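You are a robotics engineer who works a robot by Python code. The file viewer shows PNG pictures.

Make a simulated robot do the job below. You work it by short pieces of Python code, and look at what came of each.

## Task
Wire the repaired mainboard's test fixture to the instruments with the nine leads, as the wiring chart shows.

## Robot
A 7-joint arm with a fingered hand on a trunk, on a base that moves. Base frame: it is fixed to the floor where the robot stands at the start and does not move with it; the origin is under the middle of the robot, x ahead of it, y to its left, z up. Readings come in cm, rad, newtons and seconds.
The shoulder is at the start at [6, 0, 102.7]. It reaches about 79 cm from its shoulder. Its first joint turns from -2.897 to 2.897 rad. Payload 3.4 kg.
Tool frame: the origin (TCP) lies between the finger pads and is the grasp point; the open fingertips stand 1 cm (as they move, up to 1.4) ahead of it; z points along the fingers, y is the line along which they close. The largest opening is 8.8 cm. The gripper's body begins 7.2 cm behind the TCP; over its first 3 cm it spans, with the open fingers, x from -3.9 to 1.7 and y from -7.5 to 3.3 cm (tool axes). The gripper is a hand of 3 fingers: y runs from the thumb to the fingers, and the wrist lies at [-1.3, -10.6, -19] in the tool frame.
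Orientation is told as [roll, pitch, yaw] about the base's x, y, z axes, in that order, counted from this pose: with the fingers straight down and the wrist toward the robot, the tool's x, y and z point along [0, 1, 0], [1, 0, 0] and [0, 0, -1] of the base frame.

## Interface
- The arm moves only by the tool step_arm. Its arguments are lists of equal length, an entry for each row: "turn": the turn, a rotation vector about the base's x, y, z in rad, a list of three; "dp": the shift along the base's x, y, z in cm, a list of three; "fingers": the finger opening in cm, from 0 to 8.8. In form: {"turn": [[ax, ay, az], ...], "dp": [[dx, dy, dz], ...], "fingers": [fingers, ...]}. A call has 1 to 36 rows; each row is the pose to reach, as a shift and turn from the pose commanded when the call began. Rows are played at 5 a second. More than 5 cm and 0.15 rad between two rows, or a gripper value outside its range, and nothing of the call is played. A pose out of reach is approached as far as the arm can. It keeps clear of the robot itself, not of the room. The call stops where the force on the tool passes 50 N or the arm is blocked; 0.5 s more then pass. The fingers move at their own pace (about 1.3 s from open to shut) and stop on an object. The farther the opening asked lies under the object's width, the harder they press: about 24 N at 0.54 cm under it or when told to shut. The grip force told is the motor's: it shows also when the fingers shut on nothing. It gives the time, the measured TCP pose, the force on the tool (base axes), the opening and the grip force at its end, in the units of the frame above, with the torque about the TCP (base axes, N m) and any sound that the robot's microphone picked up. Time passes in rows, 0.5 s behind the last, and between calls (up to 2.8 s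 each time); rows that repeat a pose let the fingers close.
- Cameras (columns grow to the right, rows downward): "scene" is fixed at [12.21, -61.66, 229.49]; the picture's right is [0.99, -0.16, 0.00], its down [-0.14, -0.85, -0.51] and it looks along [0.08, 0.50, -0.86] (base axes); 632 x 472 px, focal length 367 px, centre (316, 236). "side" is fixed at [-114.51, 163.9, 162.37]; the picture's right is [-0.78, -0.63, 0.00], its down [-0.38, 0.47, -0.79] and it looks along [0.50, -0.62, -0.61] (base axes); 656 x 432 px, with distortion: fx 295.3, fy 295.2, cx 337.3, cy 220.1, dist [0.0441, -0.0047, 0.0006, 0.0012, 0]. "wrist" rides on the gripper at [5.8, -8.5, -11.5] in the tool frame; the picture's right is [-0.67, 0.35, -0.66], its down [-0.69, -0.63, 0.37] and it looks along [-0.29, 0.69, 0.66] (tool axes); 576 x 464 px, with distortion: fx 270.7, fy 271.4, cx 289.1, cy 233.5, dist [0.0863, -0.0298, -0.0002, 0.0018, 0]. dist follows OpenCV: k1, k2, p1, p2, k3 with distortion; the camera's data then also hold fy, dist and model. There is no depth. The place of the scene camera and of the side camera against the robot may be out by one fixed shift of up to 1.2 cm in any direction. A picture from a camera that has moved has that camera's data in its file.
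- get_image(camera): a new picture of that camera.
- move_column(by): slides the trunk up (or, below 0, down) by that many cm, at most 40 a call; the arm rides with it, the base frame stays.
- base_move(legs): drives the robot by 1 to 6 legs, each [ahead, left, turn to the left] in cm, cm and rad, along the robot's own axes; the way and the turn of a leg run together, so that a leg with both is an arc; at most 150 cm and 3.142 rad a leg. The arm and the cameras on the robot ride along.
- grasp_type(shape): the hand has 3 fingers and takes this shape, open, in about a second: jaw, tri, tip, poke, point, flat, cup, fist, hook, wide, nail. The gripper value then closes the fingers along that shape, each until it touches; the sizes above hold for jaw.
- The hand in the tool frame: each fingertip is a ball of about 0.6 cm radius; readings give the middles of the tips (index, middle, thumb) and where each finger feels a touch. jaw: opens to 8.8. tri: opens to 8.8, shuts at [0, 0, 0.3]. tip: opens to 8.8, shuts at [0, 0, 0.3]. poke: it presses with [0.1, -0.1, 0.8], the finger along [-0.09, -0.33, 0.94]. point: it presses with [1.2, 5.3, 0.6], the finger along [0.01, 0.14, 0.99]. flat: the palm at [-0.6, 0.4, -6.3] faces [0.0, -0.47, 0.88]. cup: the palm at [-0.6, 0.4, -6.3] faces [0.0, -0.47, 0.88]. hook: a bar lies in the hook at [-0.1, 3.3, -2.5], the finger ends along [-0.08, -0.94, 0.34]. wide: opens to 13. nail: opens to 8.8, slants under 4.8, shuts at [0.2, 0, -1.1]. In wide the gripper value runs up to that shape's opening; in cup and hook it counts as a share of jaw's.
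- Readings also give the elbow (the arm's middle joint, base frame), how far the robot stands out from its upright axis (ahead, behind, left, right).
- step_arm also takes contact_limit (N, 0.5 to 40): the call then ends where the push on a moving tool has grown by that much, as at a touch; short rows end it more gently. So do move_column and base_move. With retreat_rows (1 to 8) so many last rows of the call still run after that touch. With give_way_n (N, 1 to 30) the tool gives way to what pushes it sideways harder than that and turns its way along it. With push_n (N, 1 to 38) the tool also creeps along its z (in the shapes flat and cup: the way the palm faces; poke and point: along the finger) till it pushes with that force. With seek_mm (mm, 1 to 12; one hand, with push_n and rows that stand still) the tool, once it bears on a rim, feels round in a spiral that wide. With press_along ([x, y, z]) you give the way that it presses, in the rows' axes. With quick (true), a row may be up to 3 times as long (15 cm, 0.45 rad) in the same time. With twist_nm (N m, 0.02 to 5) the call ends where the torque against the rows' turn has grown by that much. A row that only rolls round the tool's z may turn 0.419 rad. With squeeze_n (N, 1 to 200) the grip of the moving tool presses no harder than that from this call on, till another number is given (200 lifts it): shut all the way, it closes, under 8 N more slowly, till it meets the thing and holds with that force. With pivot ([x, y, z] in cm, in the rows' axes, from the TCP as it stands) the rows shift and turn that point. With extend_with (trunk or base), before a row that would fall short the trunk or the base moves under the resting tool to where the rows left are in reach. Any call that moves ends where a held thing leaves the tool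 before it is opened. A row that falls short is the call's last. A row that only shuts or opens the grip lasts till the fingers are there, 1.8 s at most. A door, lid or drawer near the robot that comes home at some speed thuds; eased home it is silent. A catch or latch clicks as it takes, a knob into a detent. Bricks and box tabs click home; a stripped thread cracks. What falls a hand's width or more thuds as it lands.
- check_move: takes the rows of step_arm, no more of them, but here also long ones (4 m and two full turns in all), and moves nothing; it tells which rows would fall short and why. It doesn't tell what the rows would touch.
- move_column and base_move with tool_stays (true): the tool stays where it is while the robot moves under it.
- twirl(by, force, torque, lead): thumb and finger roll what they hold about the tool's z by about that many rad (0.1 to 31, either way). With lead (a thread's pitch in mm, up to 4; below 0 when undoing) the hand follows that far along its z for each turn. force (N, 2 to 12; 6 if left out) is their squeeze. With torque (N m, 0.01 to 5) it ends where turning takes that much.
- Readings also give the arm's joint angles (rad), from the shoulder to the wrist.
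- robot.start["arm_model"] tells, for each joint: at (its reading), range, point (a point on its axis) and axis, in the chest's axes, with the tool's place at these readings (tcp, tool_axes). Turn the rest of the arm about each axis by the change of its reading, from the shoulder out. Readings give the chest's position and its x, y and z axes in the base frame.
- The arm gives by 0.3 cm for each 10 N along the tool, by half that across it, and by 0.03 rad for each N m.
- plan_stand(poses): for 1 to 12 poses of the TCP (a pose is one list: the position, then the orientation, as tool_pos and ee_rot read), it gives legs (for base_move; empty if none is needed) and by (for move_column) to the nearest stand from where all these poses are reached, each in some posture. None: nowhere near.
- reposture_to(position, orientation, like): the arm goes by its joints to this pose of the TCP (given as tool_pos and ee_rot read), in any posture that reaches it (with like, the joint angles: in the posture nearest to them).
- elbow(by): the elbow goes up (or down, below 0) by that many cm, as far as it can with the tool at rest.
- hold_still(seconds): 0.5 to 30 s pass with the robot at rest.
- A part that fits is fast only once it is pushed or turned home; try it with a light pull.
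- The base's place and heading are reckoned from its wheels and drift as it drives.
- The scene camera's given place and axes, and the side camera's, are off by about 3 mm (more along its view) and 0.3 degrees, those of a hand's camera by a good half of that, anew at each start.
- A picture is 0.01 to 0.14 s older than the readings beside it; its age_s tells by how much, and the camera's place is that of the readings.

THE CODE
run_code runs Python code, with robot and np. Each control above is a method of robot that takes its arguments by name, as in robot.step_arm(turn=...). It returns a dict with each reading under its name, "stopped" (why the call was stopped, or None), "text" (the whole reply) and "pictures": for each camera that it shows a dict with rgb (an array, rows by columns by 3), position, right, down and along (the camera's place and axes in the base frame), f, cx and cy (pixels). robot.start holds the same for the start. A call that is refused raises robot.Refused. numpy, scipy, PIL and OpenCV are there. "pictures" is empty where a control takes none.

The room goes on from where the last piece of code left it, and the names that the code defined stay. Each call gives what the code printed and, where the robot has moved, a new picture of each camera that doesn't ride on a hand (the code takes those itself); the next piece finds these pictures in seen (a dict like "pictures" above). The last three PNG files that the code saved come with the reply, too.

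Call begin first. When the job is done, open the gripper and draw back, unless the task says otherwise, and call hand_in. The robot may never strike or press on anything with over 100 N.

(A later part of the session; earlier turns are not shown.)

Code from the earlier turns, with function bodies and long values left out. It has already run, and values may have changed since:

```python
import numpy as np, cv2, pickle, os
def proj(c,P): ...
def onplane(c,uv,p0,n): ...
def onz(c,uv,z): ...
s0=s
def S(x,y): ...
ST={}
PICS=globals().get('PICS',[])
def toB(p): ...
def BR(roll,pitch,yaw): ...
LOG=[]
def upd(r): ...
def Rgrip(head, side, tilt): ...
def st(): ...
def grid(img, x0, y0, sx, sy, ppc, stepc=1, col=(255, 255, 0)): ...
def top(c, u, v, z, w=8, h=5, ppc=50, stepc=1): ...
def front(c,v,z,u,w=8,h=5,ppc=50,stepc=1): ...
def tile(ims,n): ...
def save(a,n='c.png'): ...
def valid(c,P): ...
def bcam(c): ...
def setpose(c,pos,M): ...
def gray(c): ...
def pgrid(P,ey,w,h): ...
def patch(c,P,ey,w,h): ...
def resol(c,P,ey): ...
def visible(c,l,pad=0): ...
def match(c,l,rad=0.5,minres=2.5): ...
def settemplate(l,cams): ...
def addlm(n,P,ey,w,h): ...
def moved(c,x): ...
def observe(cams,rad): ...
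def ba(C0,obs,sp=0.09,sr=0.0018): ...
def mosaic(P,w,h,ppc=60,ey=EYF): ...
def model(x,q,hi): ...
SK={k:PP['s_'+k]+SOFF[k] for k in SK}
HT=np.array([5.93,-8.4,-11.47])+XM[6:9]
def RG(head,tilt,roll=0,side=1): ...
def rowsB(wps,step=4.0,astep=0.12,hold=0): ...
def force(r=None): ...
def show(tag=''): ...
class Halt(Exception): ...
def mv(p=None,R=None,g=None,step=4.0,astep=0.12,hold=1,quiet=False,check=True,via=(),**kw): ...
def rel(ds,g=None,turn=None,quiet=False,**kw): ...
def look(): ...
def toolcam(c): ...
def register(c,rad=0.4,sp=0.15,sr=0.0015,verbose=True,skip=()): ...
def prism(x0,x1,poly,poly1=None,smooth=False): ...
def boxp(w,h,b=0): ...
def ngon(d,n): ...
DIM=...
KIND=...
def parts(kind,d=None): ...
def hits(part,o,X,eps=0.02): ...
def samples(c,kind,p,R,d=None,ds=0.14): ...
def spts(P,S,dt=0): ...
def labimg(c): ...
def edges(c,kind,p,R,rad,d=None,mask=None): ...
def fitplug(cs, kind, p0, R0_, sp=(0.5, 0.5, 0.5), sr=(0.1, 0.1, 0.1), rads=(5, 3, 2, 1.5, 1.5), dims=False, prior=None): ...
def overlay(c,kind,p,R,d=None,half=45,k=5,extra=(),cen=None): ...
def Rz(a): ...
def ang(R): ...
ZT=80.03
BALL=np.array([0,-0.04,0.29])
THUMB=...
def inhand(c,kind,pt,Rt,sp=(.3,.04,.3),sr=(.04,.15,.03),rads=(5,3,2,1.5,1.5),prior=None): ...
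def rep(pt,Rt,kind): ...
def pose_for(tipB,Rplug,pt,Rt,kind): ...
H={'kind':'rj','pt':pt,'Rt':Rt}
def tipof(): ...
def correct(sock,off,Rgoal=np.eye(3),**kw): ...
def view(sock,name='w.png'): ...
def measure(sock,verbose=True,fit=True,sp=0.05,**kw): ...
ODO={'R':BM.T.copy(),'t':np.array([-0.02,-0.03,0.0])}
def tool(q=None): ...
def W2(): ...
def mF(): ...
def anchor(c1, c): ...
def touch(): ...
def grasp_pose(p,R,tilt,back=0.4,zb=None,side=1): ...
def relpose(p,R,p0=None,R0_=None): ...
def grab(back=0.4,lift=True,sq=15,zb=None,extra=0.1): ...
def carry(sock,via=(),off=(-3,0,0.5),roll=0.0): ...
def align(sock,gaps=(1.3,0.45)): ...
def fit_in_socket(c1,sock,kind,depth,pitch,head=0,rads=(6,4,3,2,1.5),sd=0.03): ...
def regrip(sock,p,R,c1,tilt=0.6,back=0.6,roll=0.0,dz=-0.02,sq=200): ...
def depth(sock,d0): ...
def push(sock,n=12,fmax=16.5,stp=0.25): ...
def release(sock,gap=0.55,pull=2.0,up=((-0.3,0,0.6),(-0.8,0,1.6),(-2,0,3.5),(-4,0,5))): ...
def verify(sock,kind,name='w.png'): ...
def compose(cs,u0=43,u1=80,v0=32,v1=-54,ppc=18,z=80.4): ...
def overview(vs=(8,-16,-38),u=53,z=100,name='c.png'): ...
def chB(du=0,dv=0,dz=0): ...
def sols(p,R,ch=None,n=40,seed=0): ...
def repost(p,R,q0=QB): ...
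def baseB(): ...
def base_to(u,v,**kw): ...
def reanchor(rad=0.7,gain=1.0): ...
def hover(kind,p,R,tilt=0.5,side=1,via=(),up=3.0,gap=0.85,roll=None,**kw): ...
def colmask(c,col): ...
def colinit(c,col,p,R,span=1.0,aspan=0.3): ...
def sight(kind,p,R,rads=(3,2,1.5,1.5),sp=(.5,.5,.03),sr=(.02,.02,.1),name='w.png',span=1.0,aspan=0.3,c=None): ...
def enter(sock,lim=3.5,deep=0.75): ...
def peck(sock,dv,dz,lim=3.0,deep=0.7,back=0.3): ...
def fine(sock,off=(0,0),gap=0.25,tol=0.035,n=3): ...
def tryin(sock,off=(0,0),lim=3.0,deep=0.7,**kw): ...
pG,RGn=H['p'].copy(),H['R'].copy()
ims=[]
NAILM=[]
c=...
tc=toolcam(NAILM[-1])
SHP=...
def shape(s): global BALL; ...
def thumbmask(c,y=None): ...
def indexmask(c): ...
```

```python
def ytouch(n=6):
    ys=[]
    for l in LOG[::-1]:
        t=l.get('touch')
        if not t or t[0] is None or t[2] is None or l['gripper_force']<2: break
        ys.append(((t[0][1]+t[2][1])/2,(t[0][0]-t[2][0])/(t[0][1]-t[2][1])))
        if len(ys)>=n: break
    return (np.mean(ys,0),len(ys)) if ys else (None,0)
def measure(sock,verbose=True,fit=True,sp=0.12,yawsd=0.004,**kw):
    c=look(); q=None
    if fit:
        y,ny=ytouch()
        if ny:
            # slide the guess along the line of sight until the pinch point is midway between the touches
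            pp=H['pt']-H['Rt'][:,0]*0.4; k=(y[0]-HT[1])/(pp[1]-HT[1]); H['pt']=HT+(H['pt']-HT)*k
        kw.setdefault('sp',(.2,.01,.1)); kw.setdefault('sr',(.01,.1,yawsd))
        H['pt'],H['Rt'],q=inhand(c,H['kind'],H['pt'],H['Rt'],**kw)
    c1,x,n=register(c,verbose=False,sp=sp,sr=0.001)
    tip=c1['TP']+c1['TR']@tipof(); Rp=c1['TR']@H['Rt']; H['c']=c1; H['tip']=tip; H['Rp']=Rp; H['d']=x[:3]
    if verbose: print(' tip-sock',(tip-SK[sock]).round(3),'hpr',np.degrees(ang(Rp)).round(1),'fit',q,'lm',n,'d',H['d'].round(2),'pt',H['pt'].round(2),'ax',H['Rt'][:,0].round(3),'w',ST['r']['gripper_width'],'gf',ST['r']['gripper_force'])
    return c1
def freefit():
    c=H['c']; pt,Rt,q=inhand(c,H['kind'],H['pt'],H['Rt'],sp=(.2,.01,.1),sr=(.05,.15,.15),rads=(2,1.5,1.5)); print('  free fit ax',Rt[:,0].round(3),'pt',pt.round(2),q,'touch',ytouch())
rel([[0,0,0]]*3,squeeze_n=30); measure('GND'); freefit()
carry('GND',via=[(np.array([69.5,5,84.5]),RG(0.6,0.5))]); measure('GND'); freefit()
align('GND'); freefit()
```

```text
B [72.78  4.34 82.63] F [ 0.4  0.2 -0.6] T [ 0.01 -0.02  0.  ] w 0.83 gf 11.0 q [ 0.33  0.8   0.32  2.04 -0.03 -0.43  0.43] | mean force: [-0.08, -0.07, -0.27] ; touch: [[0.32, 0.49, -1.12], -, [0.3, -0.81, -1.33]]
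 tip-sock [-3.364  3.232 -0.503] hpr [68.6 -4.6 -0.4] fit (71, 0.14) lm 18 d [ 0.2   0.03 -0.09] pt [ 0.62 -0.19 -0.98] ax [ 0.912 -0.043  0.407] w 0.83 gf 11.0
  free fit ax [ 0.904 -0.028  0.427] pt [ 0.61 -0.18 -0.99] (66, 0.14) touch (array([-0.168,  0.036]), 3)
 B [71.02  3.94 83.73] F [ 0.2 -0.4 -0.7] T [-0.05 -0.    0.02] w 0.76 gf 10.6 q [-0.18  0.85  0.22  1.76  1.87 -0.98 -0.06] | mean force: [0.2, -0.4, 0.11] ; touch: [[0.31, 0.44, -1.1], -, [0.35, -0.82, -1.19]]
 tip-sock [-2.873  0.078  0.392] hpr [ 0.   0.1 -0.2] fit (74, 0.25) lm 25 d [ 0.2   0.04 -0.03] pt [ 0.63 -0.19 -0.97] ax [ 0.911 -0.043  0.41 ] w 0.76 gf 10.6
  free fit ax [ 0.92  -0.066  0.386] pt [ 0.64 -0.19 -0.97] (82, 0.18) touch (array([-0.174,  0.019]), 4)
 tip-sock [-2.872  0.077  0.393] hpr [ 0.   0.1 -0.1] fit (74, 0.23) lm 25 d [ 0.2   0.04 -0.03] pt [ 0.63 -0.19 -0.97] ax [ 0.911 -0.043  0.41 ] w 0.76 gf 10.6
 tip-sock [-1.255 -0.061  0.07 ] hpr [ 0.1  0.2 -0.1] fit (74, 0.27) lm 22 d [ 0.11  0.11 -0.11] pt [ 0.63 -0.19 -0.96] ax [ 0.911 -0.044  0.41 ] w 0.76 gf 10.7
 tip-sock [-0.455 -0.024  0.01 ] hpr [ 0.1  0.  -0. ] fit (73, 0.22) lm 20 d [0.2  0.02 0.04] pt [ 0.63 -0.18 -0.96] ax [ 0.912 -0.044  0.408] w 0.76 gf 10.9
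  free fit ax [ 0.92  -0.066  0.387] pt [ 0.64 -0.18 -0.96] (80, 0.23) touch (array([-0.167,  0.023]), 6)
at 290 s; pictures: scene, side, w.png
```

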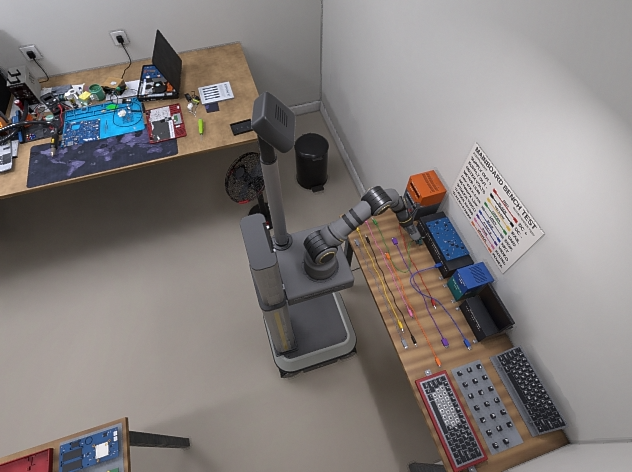

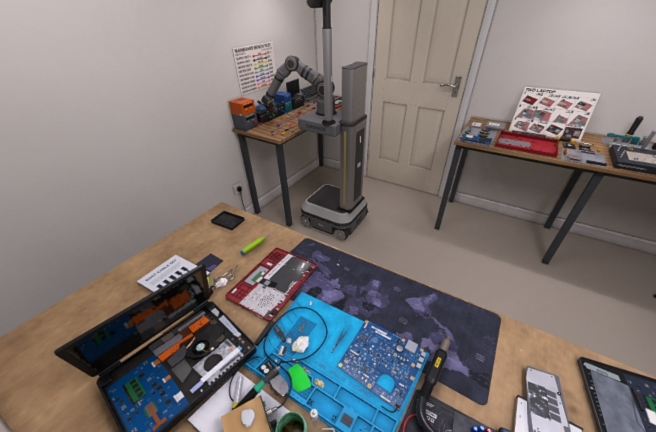

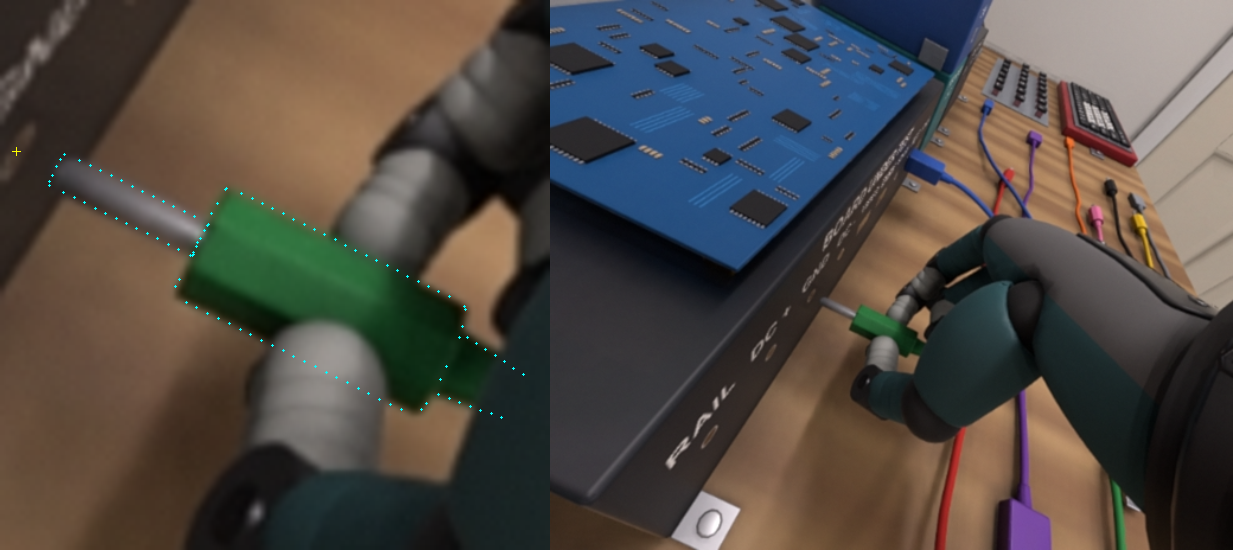

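```python
d=tryin('GND'); view('GND'); print(d)
```

```text
tip-sock [-0.459 -0.023  0.004] hpr [0.1 0.2 0. ] fit (73, 0.23) lm 20 d [0.2  0.02 0.04] pt [ 0.62 -0.18 -0.96] ax [ 0.911 -0.044  0.41 ] w 0.76 gf 10.9
 tip-sock [-0.283  0.07  -0.02 ] hpr [0.1 0.1 0.1] fit (72, 0.23) lm 19 d [ 0.08  0.17 -0.04] pt [ 0.63 -0.19 -0.97] ax [ 0.912 -0.044  0.408] w 0.76 gf 10.5
 tip-sock [-0.307  0.035 -0.152] hpr [0.1 1.9 0.1] fit (65, 0.2) lm 19 d [ 0.08  0.16 -0.05] pt [ 0.59 -0.19 -0.96] ax [ 0.898 -0.044  0.438] w 0.75 gf 10.4
 tip-sock [-0.27  -0.023 -0.1  ] hpr [0.1 3.6 0.2] fit (66, 0.17) lm 19 d [0.11 0.24 0.04] pt [ 0.56 -0.19 -0.97] ax [ 0.885 -0.045  0.464] w 0.73 gf 11.4
 B [74.64  3.76 83.56] F [-0.2 -1.2  0.1] T [0.   0.   0.02] w 0.68 gf 16.7 q [-0.17  0.93  0.22  1.6   1.89 -1.   -0.16] | touch: [[0.29, 0.5, -1.12], -, [0.27, -0.77, -1.18]] ; stopped in row 9: the force on the tool changed by as much as was asked; the commanded pose now lies on the row's line, as far along as the tool got
 tip-sock [ 0.521 -0.071 -0.031] hpr [0.1 3.5 0.2] fit None lm 15 d [ 0.04  0.07 -0.08] pt [ 0.56 -0.19 -0.97] ax [ 0.885 -0.045  0.464] w 0.68 gf 16.7
0.521370637040178
at 294 s; pictures: scene, side, w.png
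```

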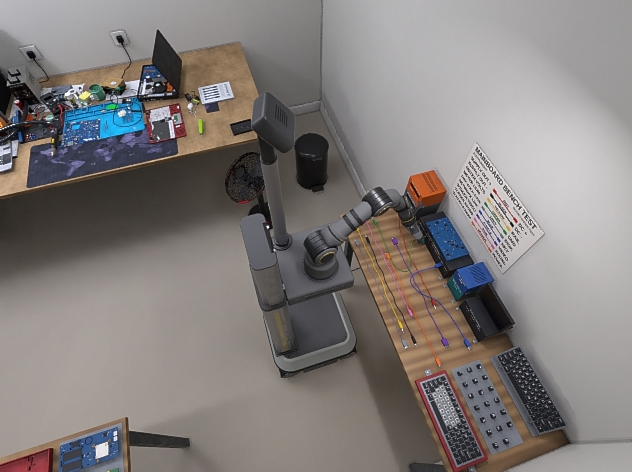

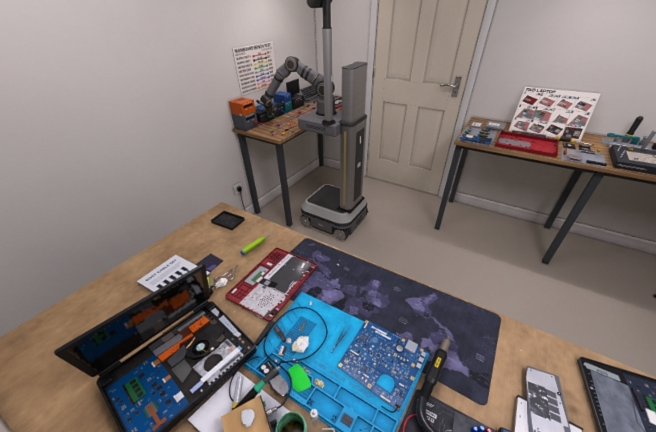

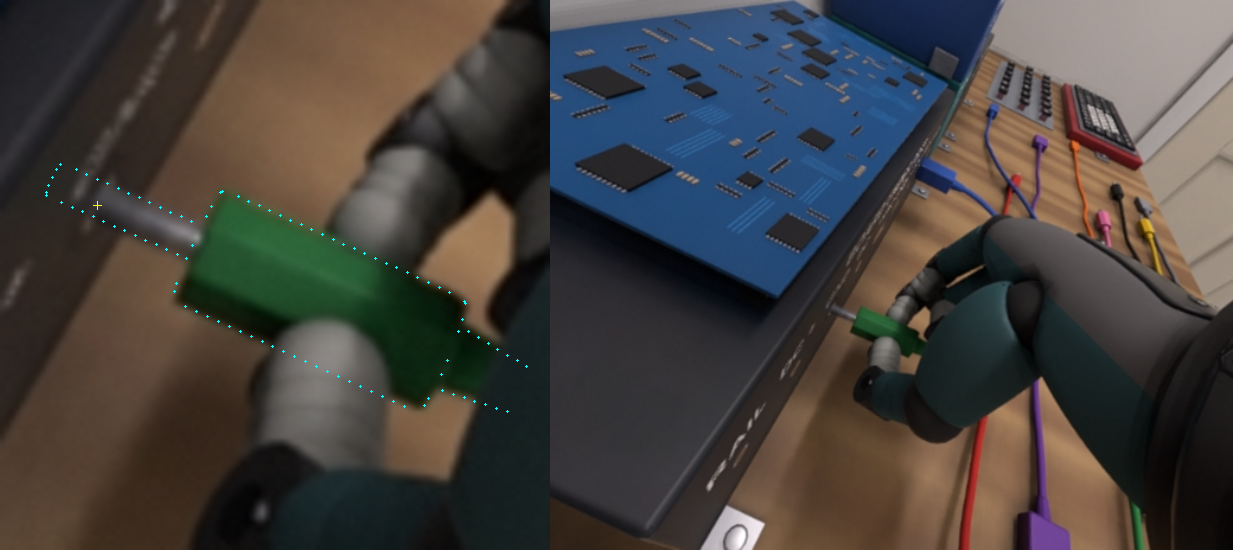

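```python
depth('GND',0.5); rel([[0,0,0]],squeeze_n=200,quiet=True); push('GND')
```

```text
depth 0.53 p [74.81  3.93 84.5 ] hpr [3.2 0.8 0. ] (71, 0.17)
 F [-4.2 -0.2  0. ] gf 24.5 w 0.71 [[0.29, 0.47, -1.05], None, [0.32, -0.77, -1.15]] []  depth 0.58 p [74.86  3.94 84.53] hpr [2.9 1.5 0.1] (66, 0.19)
 F [-3.4  0.7  0.1] gf 24.3 w 0.71 [[0.28, 0.47, -1.01], None, [0.32, -0.84, -1.04]] []  depth 0.84 p [75.12  3.99 84.5 ] hpr [2.2 1.2 0.1] (62, 0.19)
 F [-5.8  0.5 -0.6] gf 24.4 w 0.71 [[0.29, 0.52, -1.11], None, [0.21, -0.81, -1.13]] []  depth 0.97 p [75.24  4.01 84.49] hpr [1.9 0.8 0.1] (60, 0.18)
 F [-10.4  -0.1  -2.4] gf 23.9 w 0.71 [[0.24, 0.54, -0.97], None, [0.27, -0.69, -1.07]] []  depth 1.03 p [75.31  4.   84.5 ] hpr [2.1 1.2 0.1] (59, 0.16)
 F [-12.6   0.3  -2.5] gf 23.6 w 0.71 [[0.26, 0.56, -0.97], None, [0.11, -0.7, -1.15]] []  depth 1.12 p [75.39  4.   84.49] hpr [2.  0.9 0.1] (54, 0.13)
 F [-12.2   0.6  -0.8] gf 24.0 w 0.73 [[0.37, 0.48, -1.14], None, [0.17, -0.66, -1.11]] []  depth 1.45 p [75.72  4.02 84.46] hpr [2.  0.3 0.1] (49, 0.13)
 F [-11.9   1.1  -1.9] gf 24.1 w 0.73 [[0.32, 0.46, -1.12], None, [0.22, -0.68, -1.11]] ['heard: snap']  depth 1.6 p [75.88  4.   84.44] hpr [ 2.9 -0.7  0. ] (47, 0.18)
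at 302 s; pictures: scene, side, w.png
```

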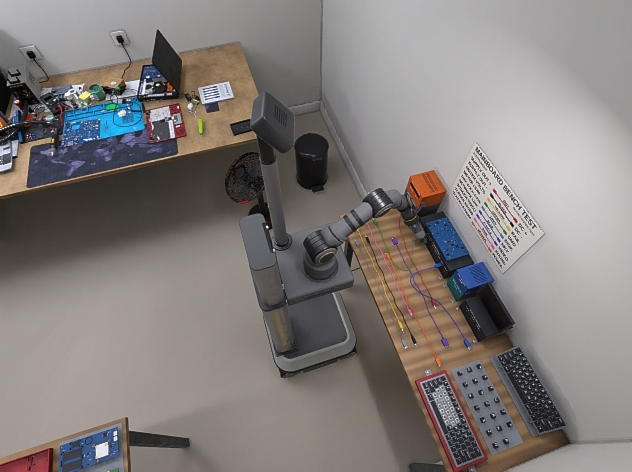

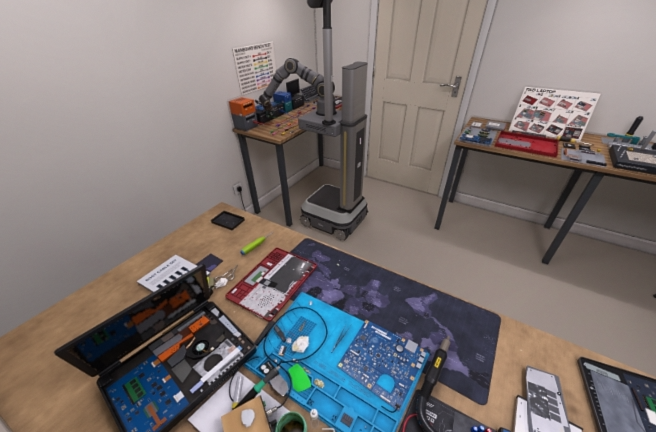

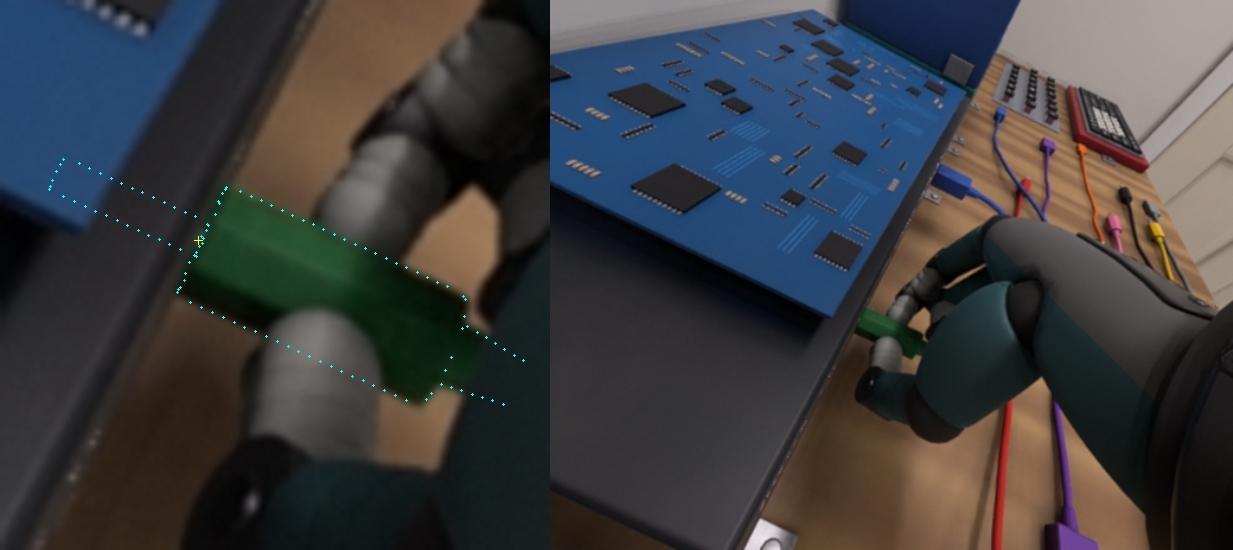

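```python
rel([[0.08,0,0],[0.16,0,0],[0.16,0,0]],quiet=True)
release('GND',gap=0.7)
mv([65,0,90],RG(0.5,0.55),hold=2); verify('GND','ban')
cs=[H['c']]
mv([56,14,98],RG(0.7,0.1),hold=1,quiet=True); c=look(); save(compose([PICS[-2],c]),'c.png')
```

```text
pull test [ 2.5  1.1 -1.4] None depth 1.61 p [75.88  4.07 84.42] hpr [ 0.3 -1.4  0. ] (55, 0.12)
 B [75.69  3.75 83.57] F [ 0.5 -0.6 -0.5] T [0.03 0.01 0.01] w 1.96 gf 0.1 q [-0.16  0.96  0.23  1.54  1.9  -1.01 -0.2 ] | mean force: [0.16, -0.34, 0.14]
 B [71.57  3.79 88.55] F [0.2 0.3 0.3] T [-0.05 -0.03  0.01] w 1.96 gf 0.2 q [-0.14  0.72  0.27  1.78  1.93 -1.02 -0.17] | 
 B [64.95 -0.11 90.03] F [-0.2  0.   0. ] T [-0.02  0.01  0.02] w 1.96 gf 0.0 q [-0.01  0.35  0.14  2.45  0.91 -0.61  0.39] | mean force: [-0.46, 0.39, 0.31]
register n 40 med px 0.06 d [ 0.126  0.111 -0.132] mrad [0.6 0.5 0.5] sd [0.008 0.008 0.015]
 depth 1.76 p [76.04  4.1  84.36] hpr [-0.4 -4.3  0.4] (79, 0.51)
at 315 s; pictures: scene, side, w.png, c.png
```

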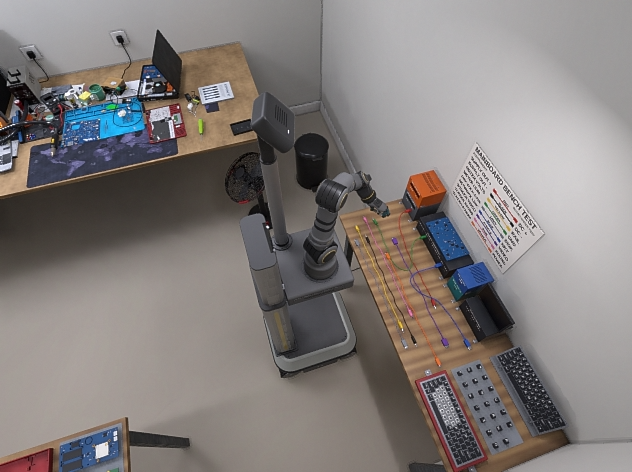

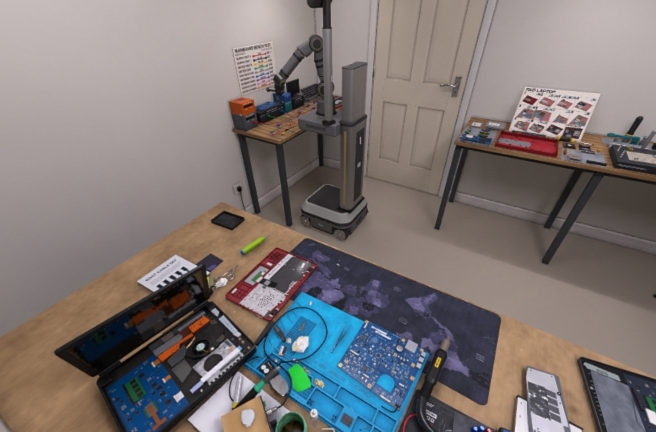

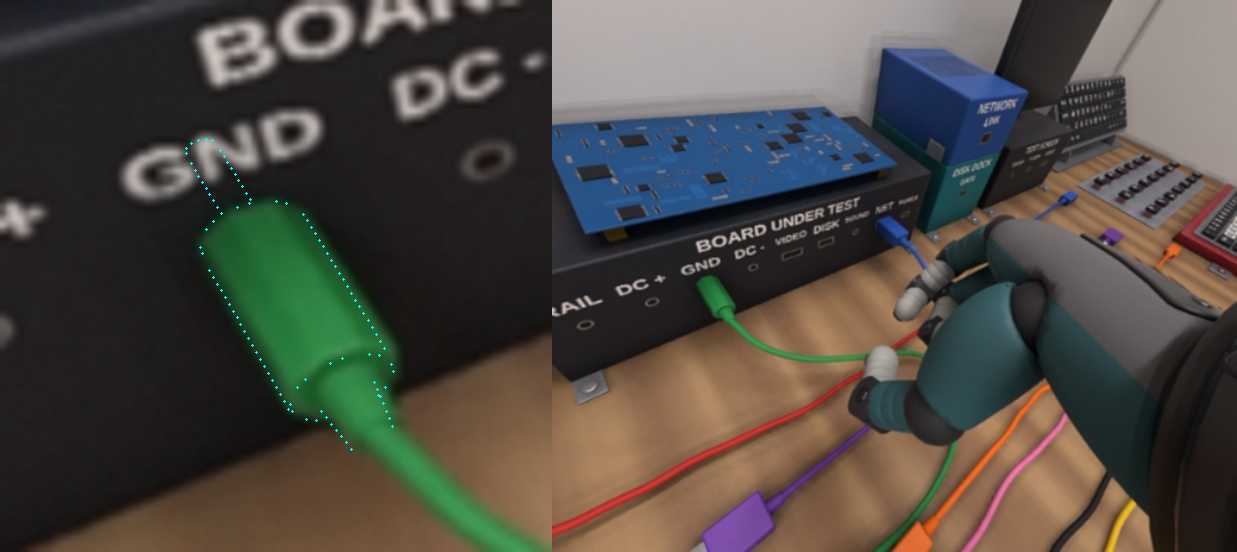

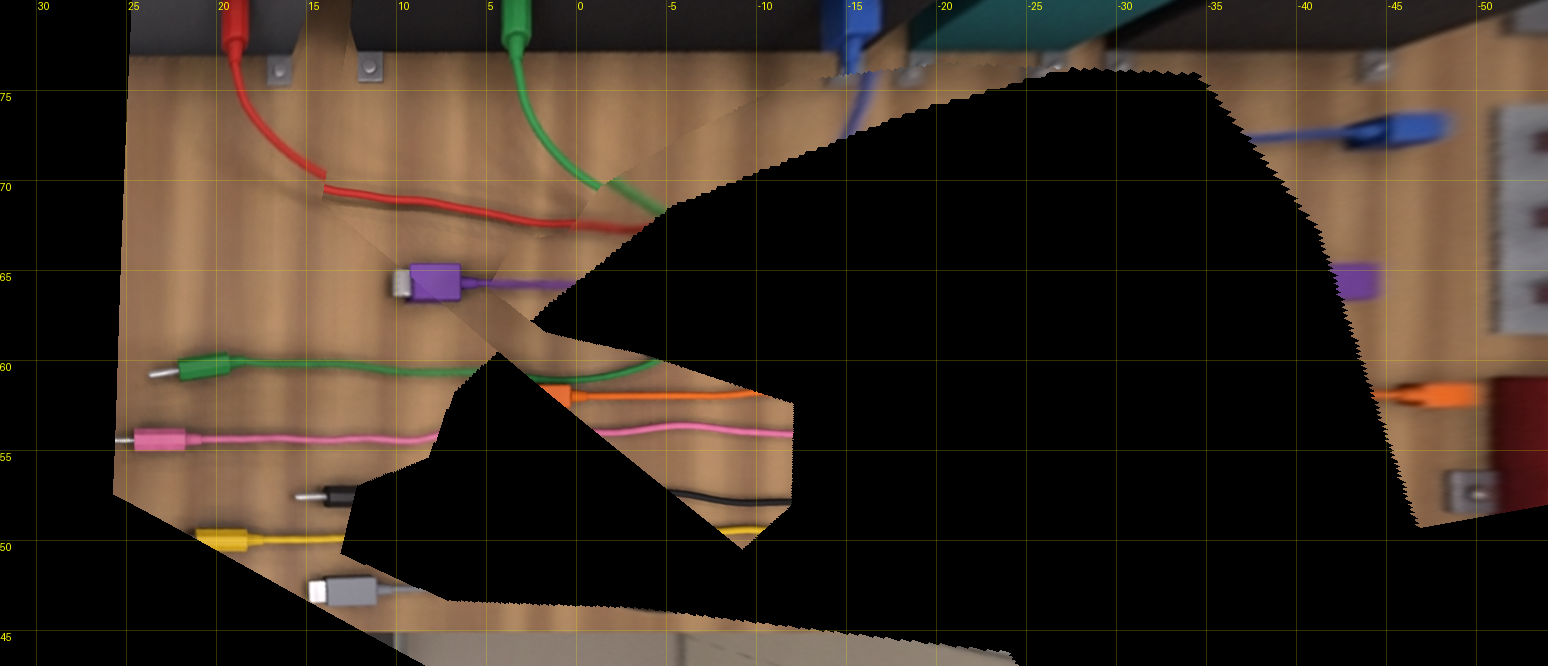

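```python
def hover(col,p,R,tilt=0.5,side=1,via=(),up=3.0,gap=0.85,roll=0,**kw):
    kind=KIND[col]; H.update(tilt=tilt,side=side,roll=roll,col=col); g=DIM[kind][1]+gap
    p=np.array(list(p)+[ZT+DIM[kind][2]/2] if len(p)==2 else p,float); R=Rz(R) if np.isscalar(R) else R
    pg,Rg=grasp_pose(p,R,tilt,side=side); a=R[:,0]*[1,1,0]
    off=(-1.6*a if side>0 else 3.0*a)+[0,0,up]
    mv(pg+off,Rg,g=g,hold=2,via=list(via)+[(pg+off+[0,0,3],Rg)],step=4)
    sight(kind,p,R,**kw)
ODO['t']=ODO['t']+np.array([0.08,0.08,-0.08])
shape('tip')
mv([60,-25,94],RG(0.9,0.2),g=2.8,step=5); 
hover('purple',[64.4,-41.7],-np.pi/2,tilt=0.1,side=-1)
```

```text
B [ 60.11 -25.16  94.33] F [-0.5 -0.5  0.6] T [ 0.01 -0.02 -0.03] w 2.8 gf 0.0 q [ 0.43  0.29 -0.34  2.18  1.46  0.29 -1.35] | 
 B [ 64.31 -44.27  83.66] F [-0.   0.4  0.1] T [-0.02 -0.05 -0.01] w 2.8 gf 0.1 q [ 0.8   1.17 -0.34  1.04  1.19  0.8  -1.72] | mean force: [0.16, -0.12, -0.06]
 plug [ 64.17 -41.37  80.48] hpr [-90.1   0.    0.1] (132, 0.2)
at 322 s; pictures: scene, side, w.png
```

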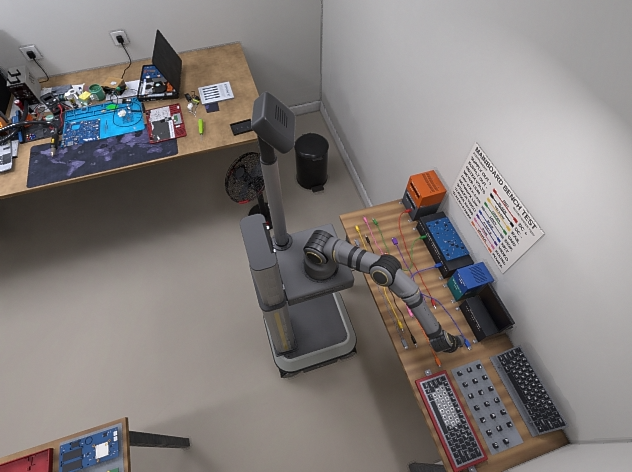

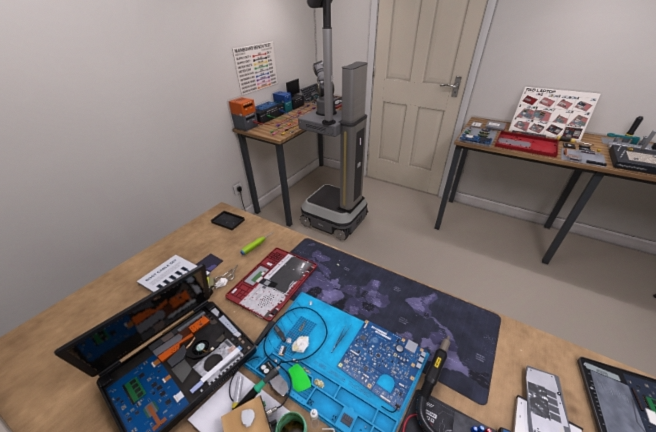

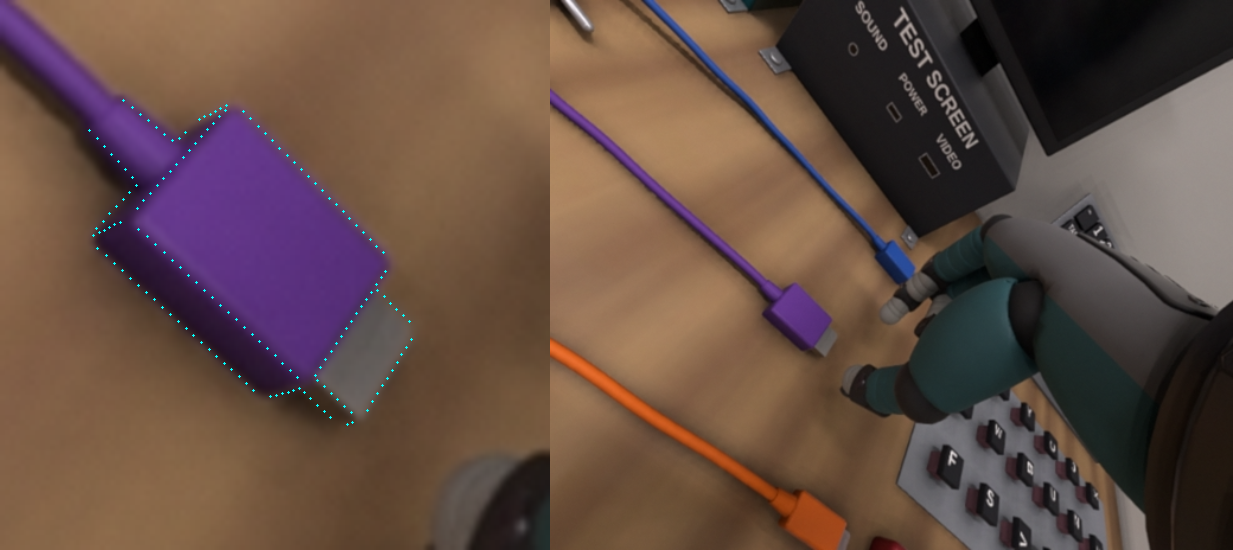

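```python
def setdown(dz,g,lift=((0,0,1),(0,0,3),(0,0,5))):
    n=int(np.ceil(dz/0.35))
    rel([[0,0,-dz*i/n] for i in range(1,n+1)],contact_limit=2)
    rel([[0,0,0]]*3,g=g,quiet=True); rel(lift,quiet=True)
grab(back=0.2,sq=12)
p0,R0_=tool()
mv([65.5,-51.5,84.5],Rz(0.1)@R0_,step=2,contact_limit=4)
mv([67.5,-47.5,82.5],Rz(0.35)@R0_,step=2,contact_limit=4)
setdown(1.9,3.0)
```

```text
B [ 64.34 -41.06  80.91] F [0.2 0.2 0. ] T [-0.01 -0.01  0.03] w 2.8 gf 0.1 q [ 0.79  1.12 -0.26  1.23  1.28  0.67 -1.88] | 
 B [ 64.34 -41.06  80.9 ] F [-0.3  0.9  0.5] T [-0.   -0.01  0.02] w 1.81 gf 12.0 q [ 0.79  1.12 -0.26  1.23  1.28  0.67 -1.88] | mean force: [0.1, 0.12, 0.22] ; touch: [[0.03, 0.84, 0.27], -, [0.01, -1.08, 0.28]]
 B [ 64.33 -41.05  83.86] F [ 0.3 -0.1 -0.4] T [-0.02  0.01 -0.02] w 1.81 gf 11.7 q [ 0.77  1.04 -0.28  1.27  1.24  0.7  -1.83] | mean force: [-0.53, 0.01, 0.34] ; touch: [[-0.04, 0.95, 0.42], -, [-0.03, -1.11, 0.23]]
Traceback (most recent call last):
  File "code65", line 8, in <module>
    mv([65.5,-51.5,84.5],Rz(0.1)@R0_,step=2,contact_limit=4)
    ~~^^^^^^^^^^^^^^^^^^^^^^^^^^^^^^^^^^^^^^^^^^^^^^^^^^^^^^
Halt: would fall short: row 5, 6, 7 (row 5: the arm is stretched; short by 1.1 cm and 0.017 rad; no clear posture reaches the last pose from here; it does with the base 0.0 cm ahead and -10.0 to the left; it does with the tool turned by [-0.506, -0.122, 0.0] rad about the base axes; with extend_with the robot looks for a place from which the rows are in reach)
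fingertips at the last pose, as now bent (base frame): [[73.4, -41.3, 84.4], [72.1, -41.8, 89.6], [70.8, -41.9, 84.5]]
at 329 s; pictures: scene, side, w.png
```

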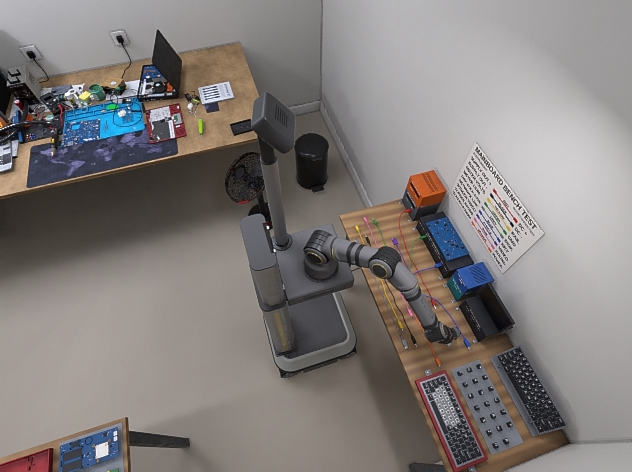

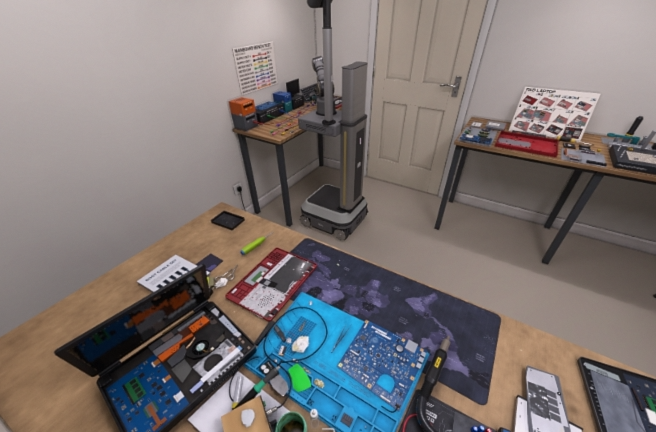

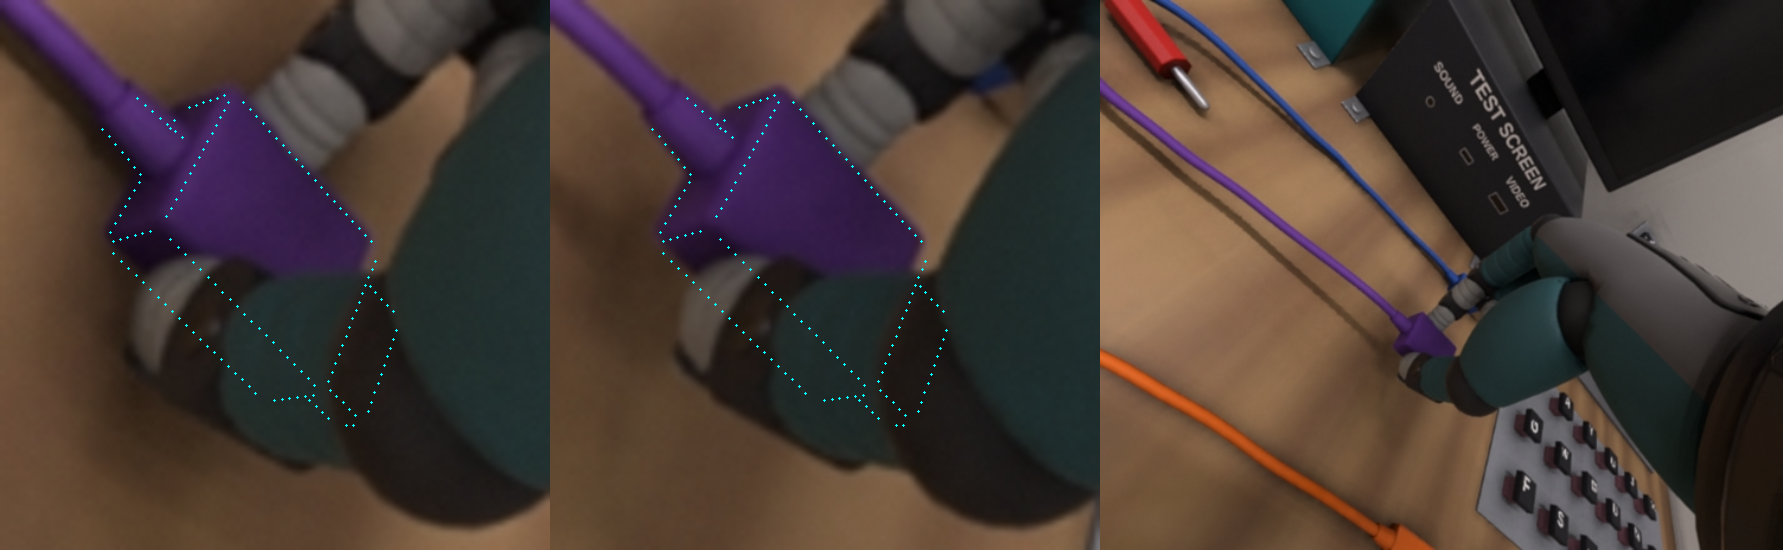

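```python
rel([[0,0,0.6]],quiet=True)
base_to(18.7,-10,contact_limit=4)
p0,R0_=tool()
mv([67.5,-47.3,82.5],Rz(0.35)@R0_,step=1.5,contact_limit=4)
setdown(1.9,3.0)
def overview(vs=(12,-10,-32),u=54,z=98,name='c.png'):
    cs=[]
    for v in vs:
        mv([u,v,z],RG(0.35,0.15),hold=1,quiet=True,step=5,astep=0.14); cs.append(look())
    save(compose(cs),name); return cs
mv([60,-35,96],RG(1.0,0.1),step=5,quiet=True); c=look()
mv([56,-12,98],RG(1.0,0.1),step=5); c2=look(); save(compose([c,c2]))
```

```text
B [ 64.44 -51.52  84.6 ] F [0.5 0.2 1.5] T [0.04 0.02 0.02] w 1.81 gf 11.9 q [ 0.77  1.03 -0.28  1.27  1.23  0.7  -1.82] | touch: [[0.0, 0.91, 0.38], -, [0.01, -1.2, 0.19]]
 base (array([ 19.159, -10.401]), np.float64(-0.0010782430326886083))
 B [ 67.57 -47.2   82.52] F [-0.9 -1.  -0.5] T [ 0.02 -0.02  0.01] w 1.81 gf 12.2 q [ 0.76  1.14 -0.23  1.12  1.12  0.86 -1.96] | touch: [[0.03, 0.92, 0.29], -, [-0.03, -1.07, 0.14]]
 B [ 67.42 -47.23  81.06] F [ 0.1 -0.   1.6] T [0.01 0.05 0.02] w 1.69 gf 12.2 q [ 0.77  1.18 -0.22  1.1   1.13  0.85 -1.98] | touch: [[-0.05, 1.01, 0.38], -, [0.23, -1.06, 0.38]] ; stopped in row 6: the force on the tool changed by as much as was asked; the commanded pose now lies on the row's line, as far along as the tool got
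Traceback (most recent call last):
  File "code66", line 13, in <module>
    mv([56,-12,98],RG(1.0,0.1),step=5); c2=look(); save(compose([c,c2]))
    ~~^^^^^^^^^^^^^^^^^^^^^^^^^^^^^^^^
Halt: would fall short: row 4, 5, 6 (row 4: joint 4 at its end (1 is at the shoulder); short by 2.4 cm and 0.0 rad; the last pose is in reach with the trunk moved by -5.0 cm; with extend_with the robot looks for a place from which the rows are in reach)
fingertips at the last pose, as now bent (base frame): [[59.1, -4.7, 97.5], [56.3, -4.8, 101.8], [55.2, -2.9, 97.6]]
at 342 s; pictures: scene, side
```

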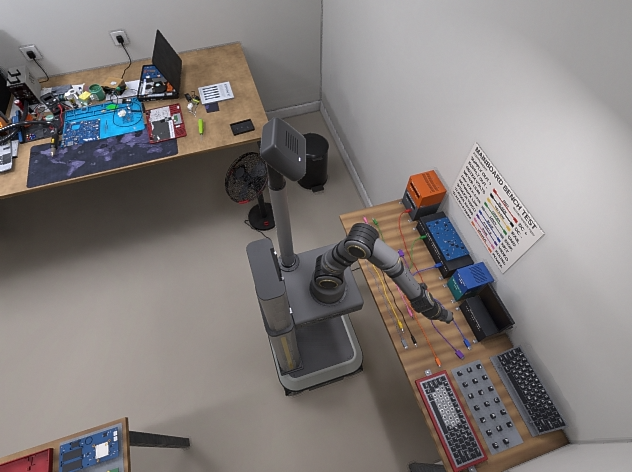

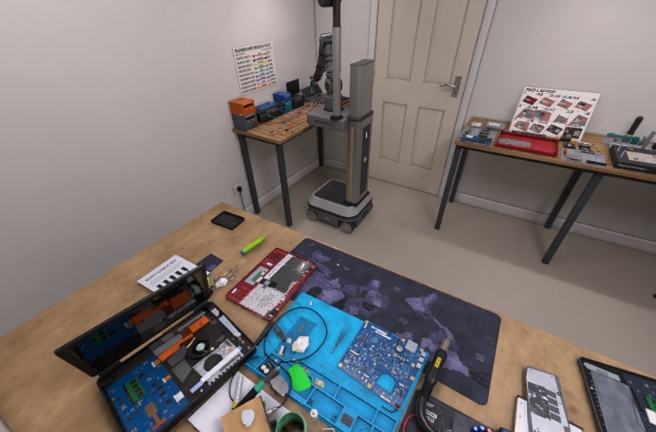

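```python
for a in [(105,785),(130,786)]: print('leg foot',toB(onz(s0,S(*a),0)))
sd=seen['side']; 
print('leg foot side',toB(onz(robot.start['pictures']['side'],(210+388/5,1130/5),0)),toB(onz(robot.start['pictures']['side'],(210+412/5,1126/5),0)))
mv([62,-25,100],RG(0.5,0.1),step=5,quiet=True); c1_=look()
base_to(18,8)
c2_=reanchor(1.0)
mv([60,12,99],RG(0.7,0.1),step=5,hold=2); c3_=reanchor()
save(compose([c,c1_,c2_,c3_]))
```

```text
leg foot [48.235 24.11   0.   ]
leg foot [51.386 22.954  0.   ]
leg foot side [50.98 26.4   0.  ] [48.042 23.36   0.   ]
 B [60.93 -6.57 99.91] F [-0.3 -0.2 -0.1] T [-0.03  0.01 -0.02] w 2.92 gf 0.1 q [-1.2   0.44 -1.57  2.24  0.12  0.36  0.76] | 
 base (array([17.548,  7.965]), np.float64(0.0019217569673113943))
register n 30 med px 0.09 d [ 0.001 -0.068  0.016] mrad [ 0.9  1.3 -1.8] sd [0.021 0.02  0.034]
 B [59.91 12.09 99.04] F [ 0.2 -0.2 -0.6] T [ 0.01 -0.    0.  ] w 2.89 gf 0.0 q [-1.82  0.68 -1.66  2.31  0.27  0.52  0.98] | mean force: [-0.32, 0.97, -0.04]
register n 37 med px 0.08 d [ 0.081 -0.093  0.025] mrad [ 2.6 -1.1 -0.7] sd [0.024 0.015 0.022]
at 348 s; pictures: scene, side, c.png
```

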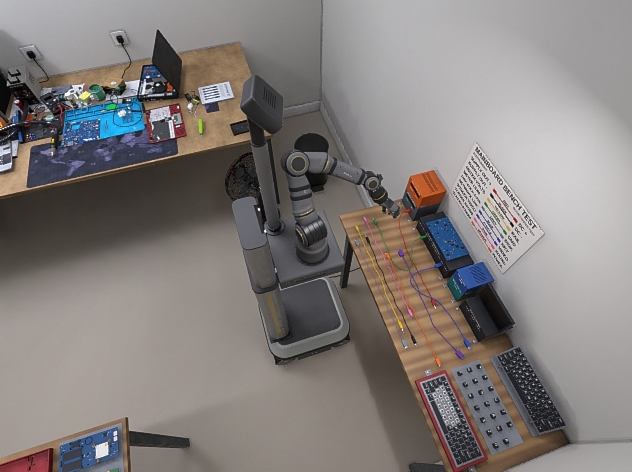

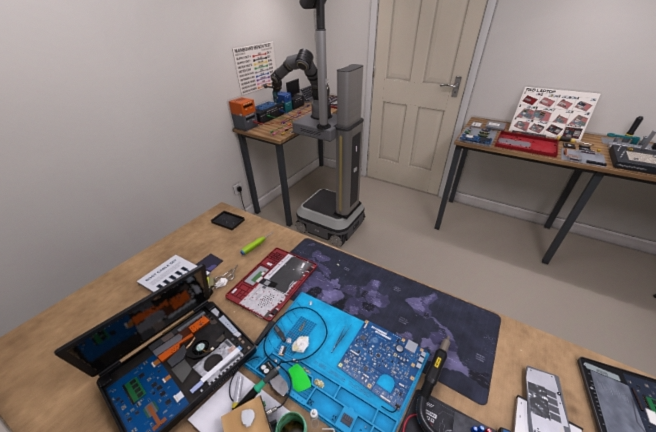

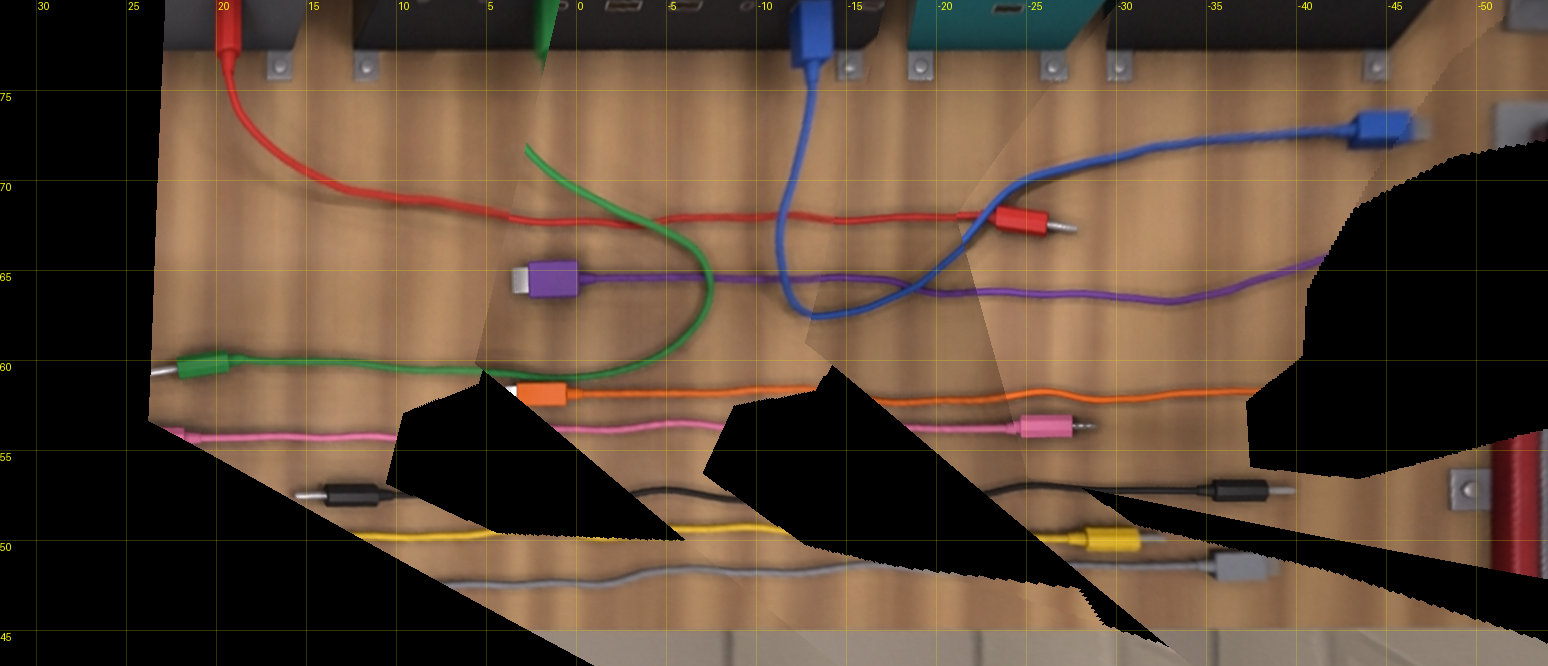

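```python
mv([60,14,108],RG(0.3,0.3),step=5,quiet=True)
repost([60,18,106],RG(0.3,0.4),np.array([0.1,0.4,0.6,2.0,1.5,-0.9,-0.3]))
shape('nail')
hover('green',[59.6,20.7],np.radians(99),tilt=0.5)
```

```text
repost q [ 0.01 -0.05  0.61  2.17  2.31 -1.05 -0.68] 0.0
 B [ 59.95  17.97 105.95] F [-0.7  0.   0.9] T [ 0.01 -0.03 -0.02] w 2.89 gf 0.1 q [-0.08 -0.05  0.52  2.16  2.3  -1.05 -0.69] | 
 B [59.86 19.14 82.7 ] F [-0.2 -0.7 -1.1] T [-0.02  0.    0.01] w 2.06 gf 0.1 q [ 0.58  0.75  0.53  2.32 -0.72 -0.44  0.5 ] | mean force: [0.02, -0.05, -0.16]
 plug [59.5  20.64 80.62] hpr [97.9  0.2  0.1] (64, 0.16)
at 360 s; pictures: scene, side, w.png
```

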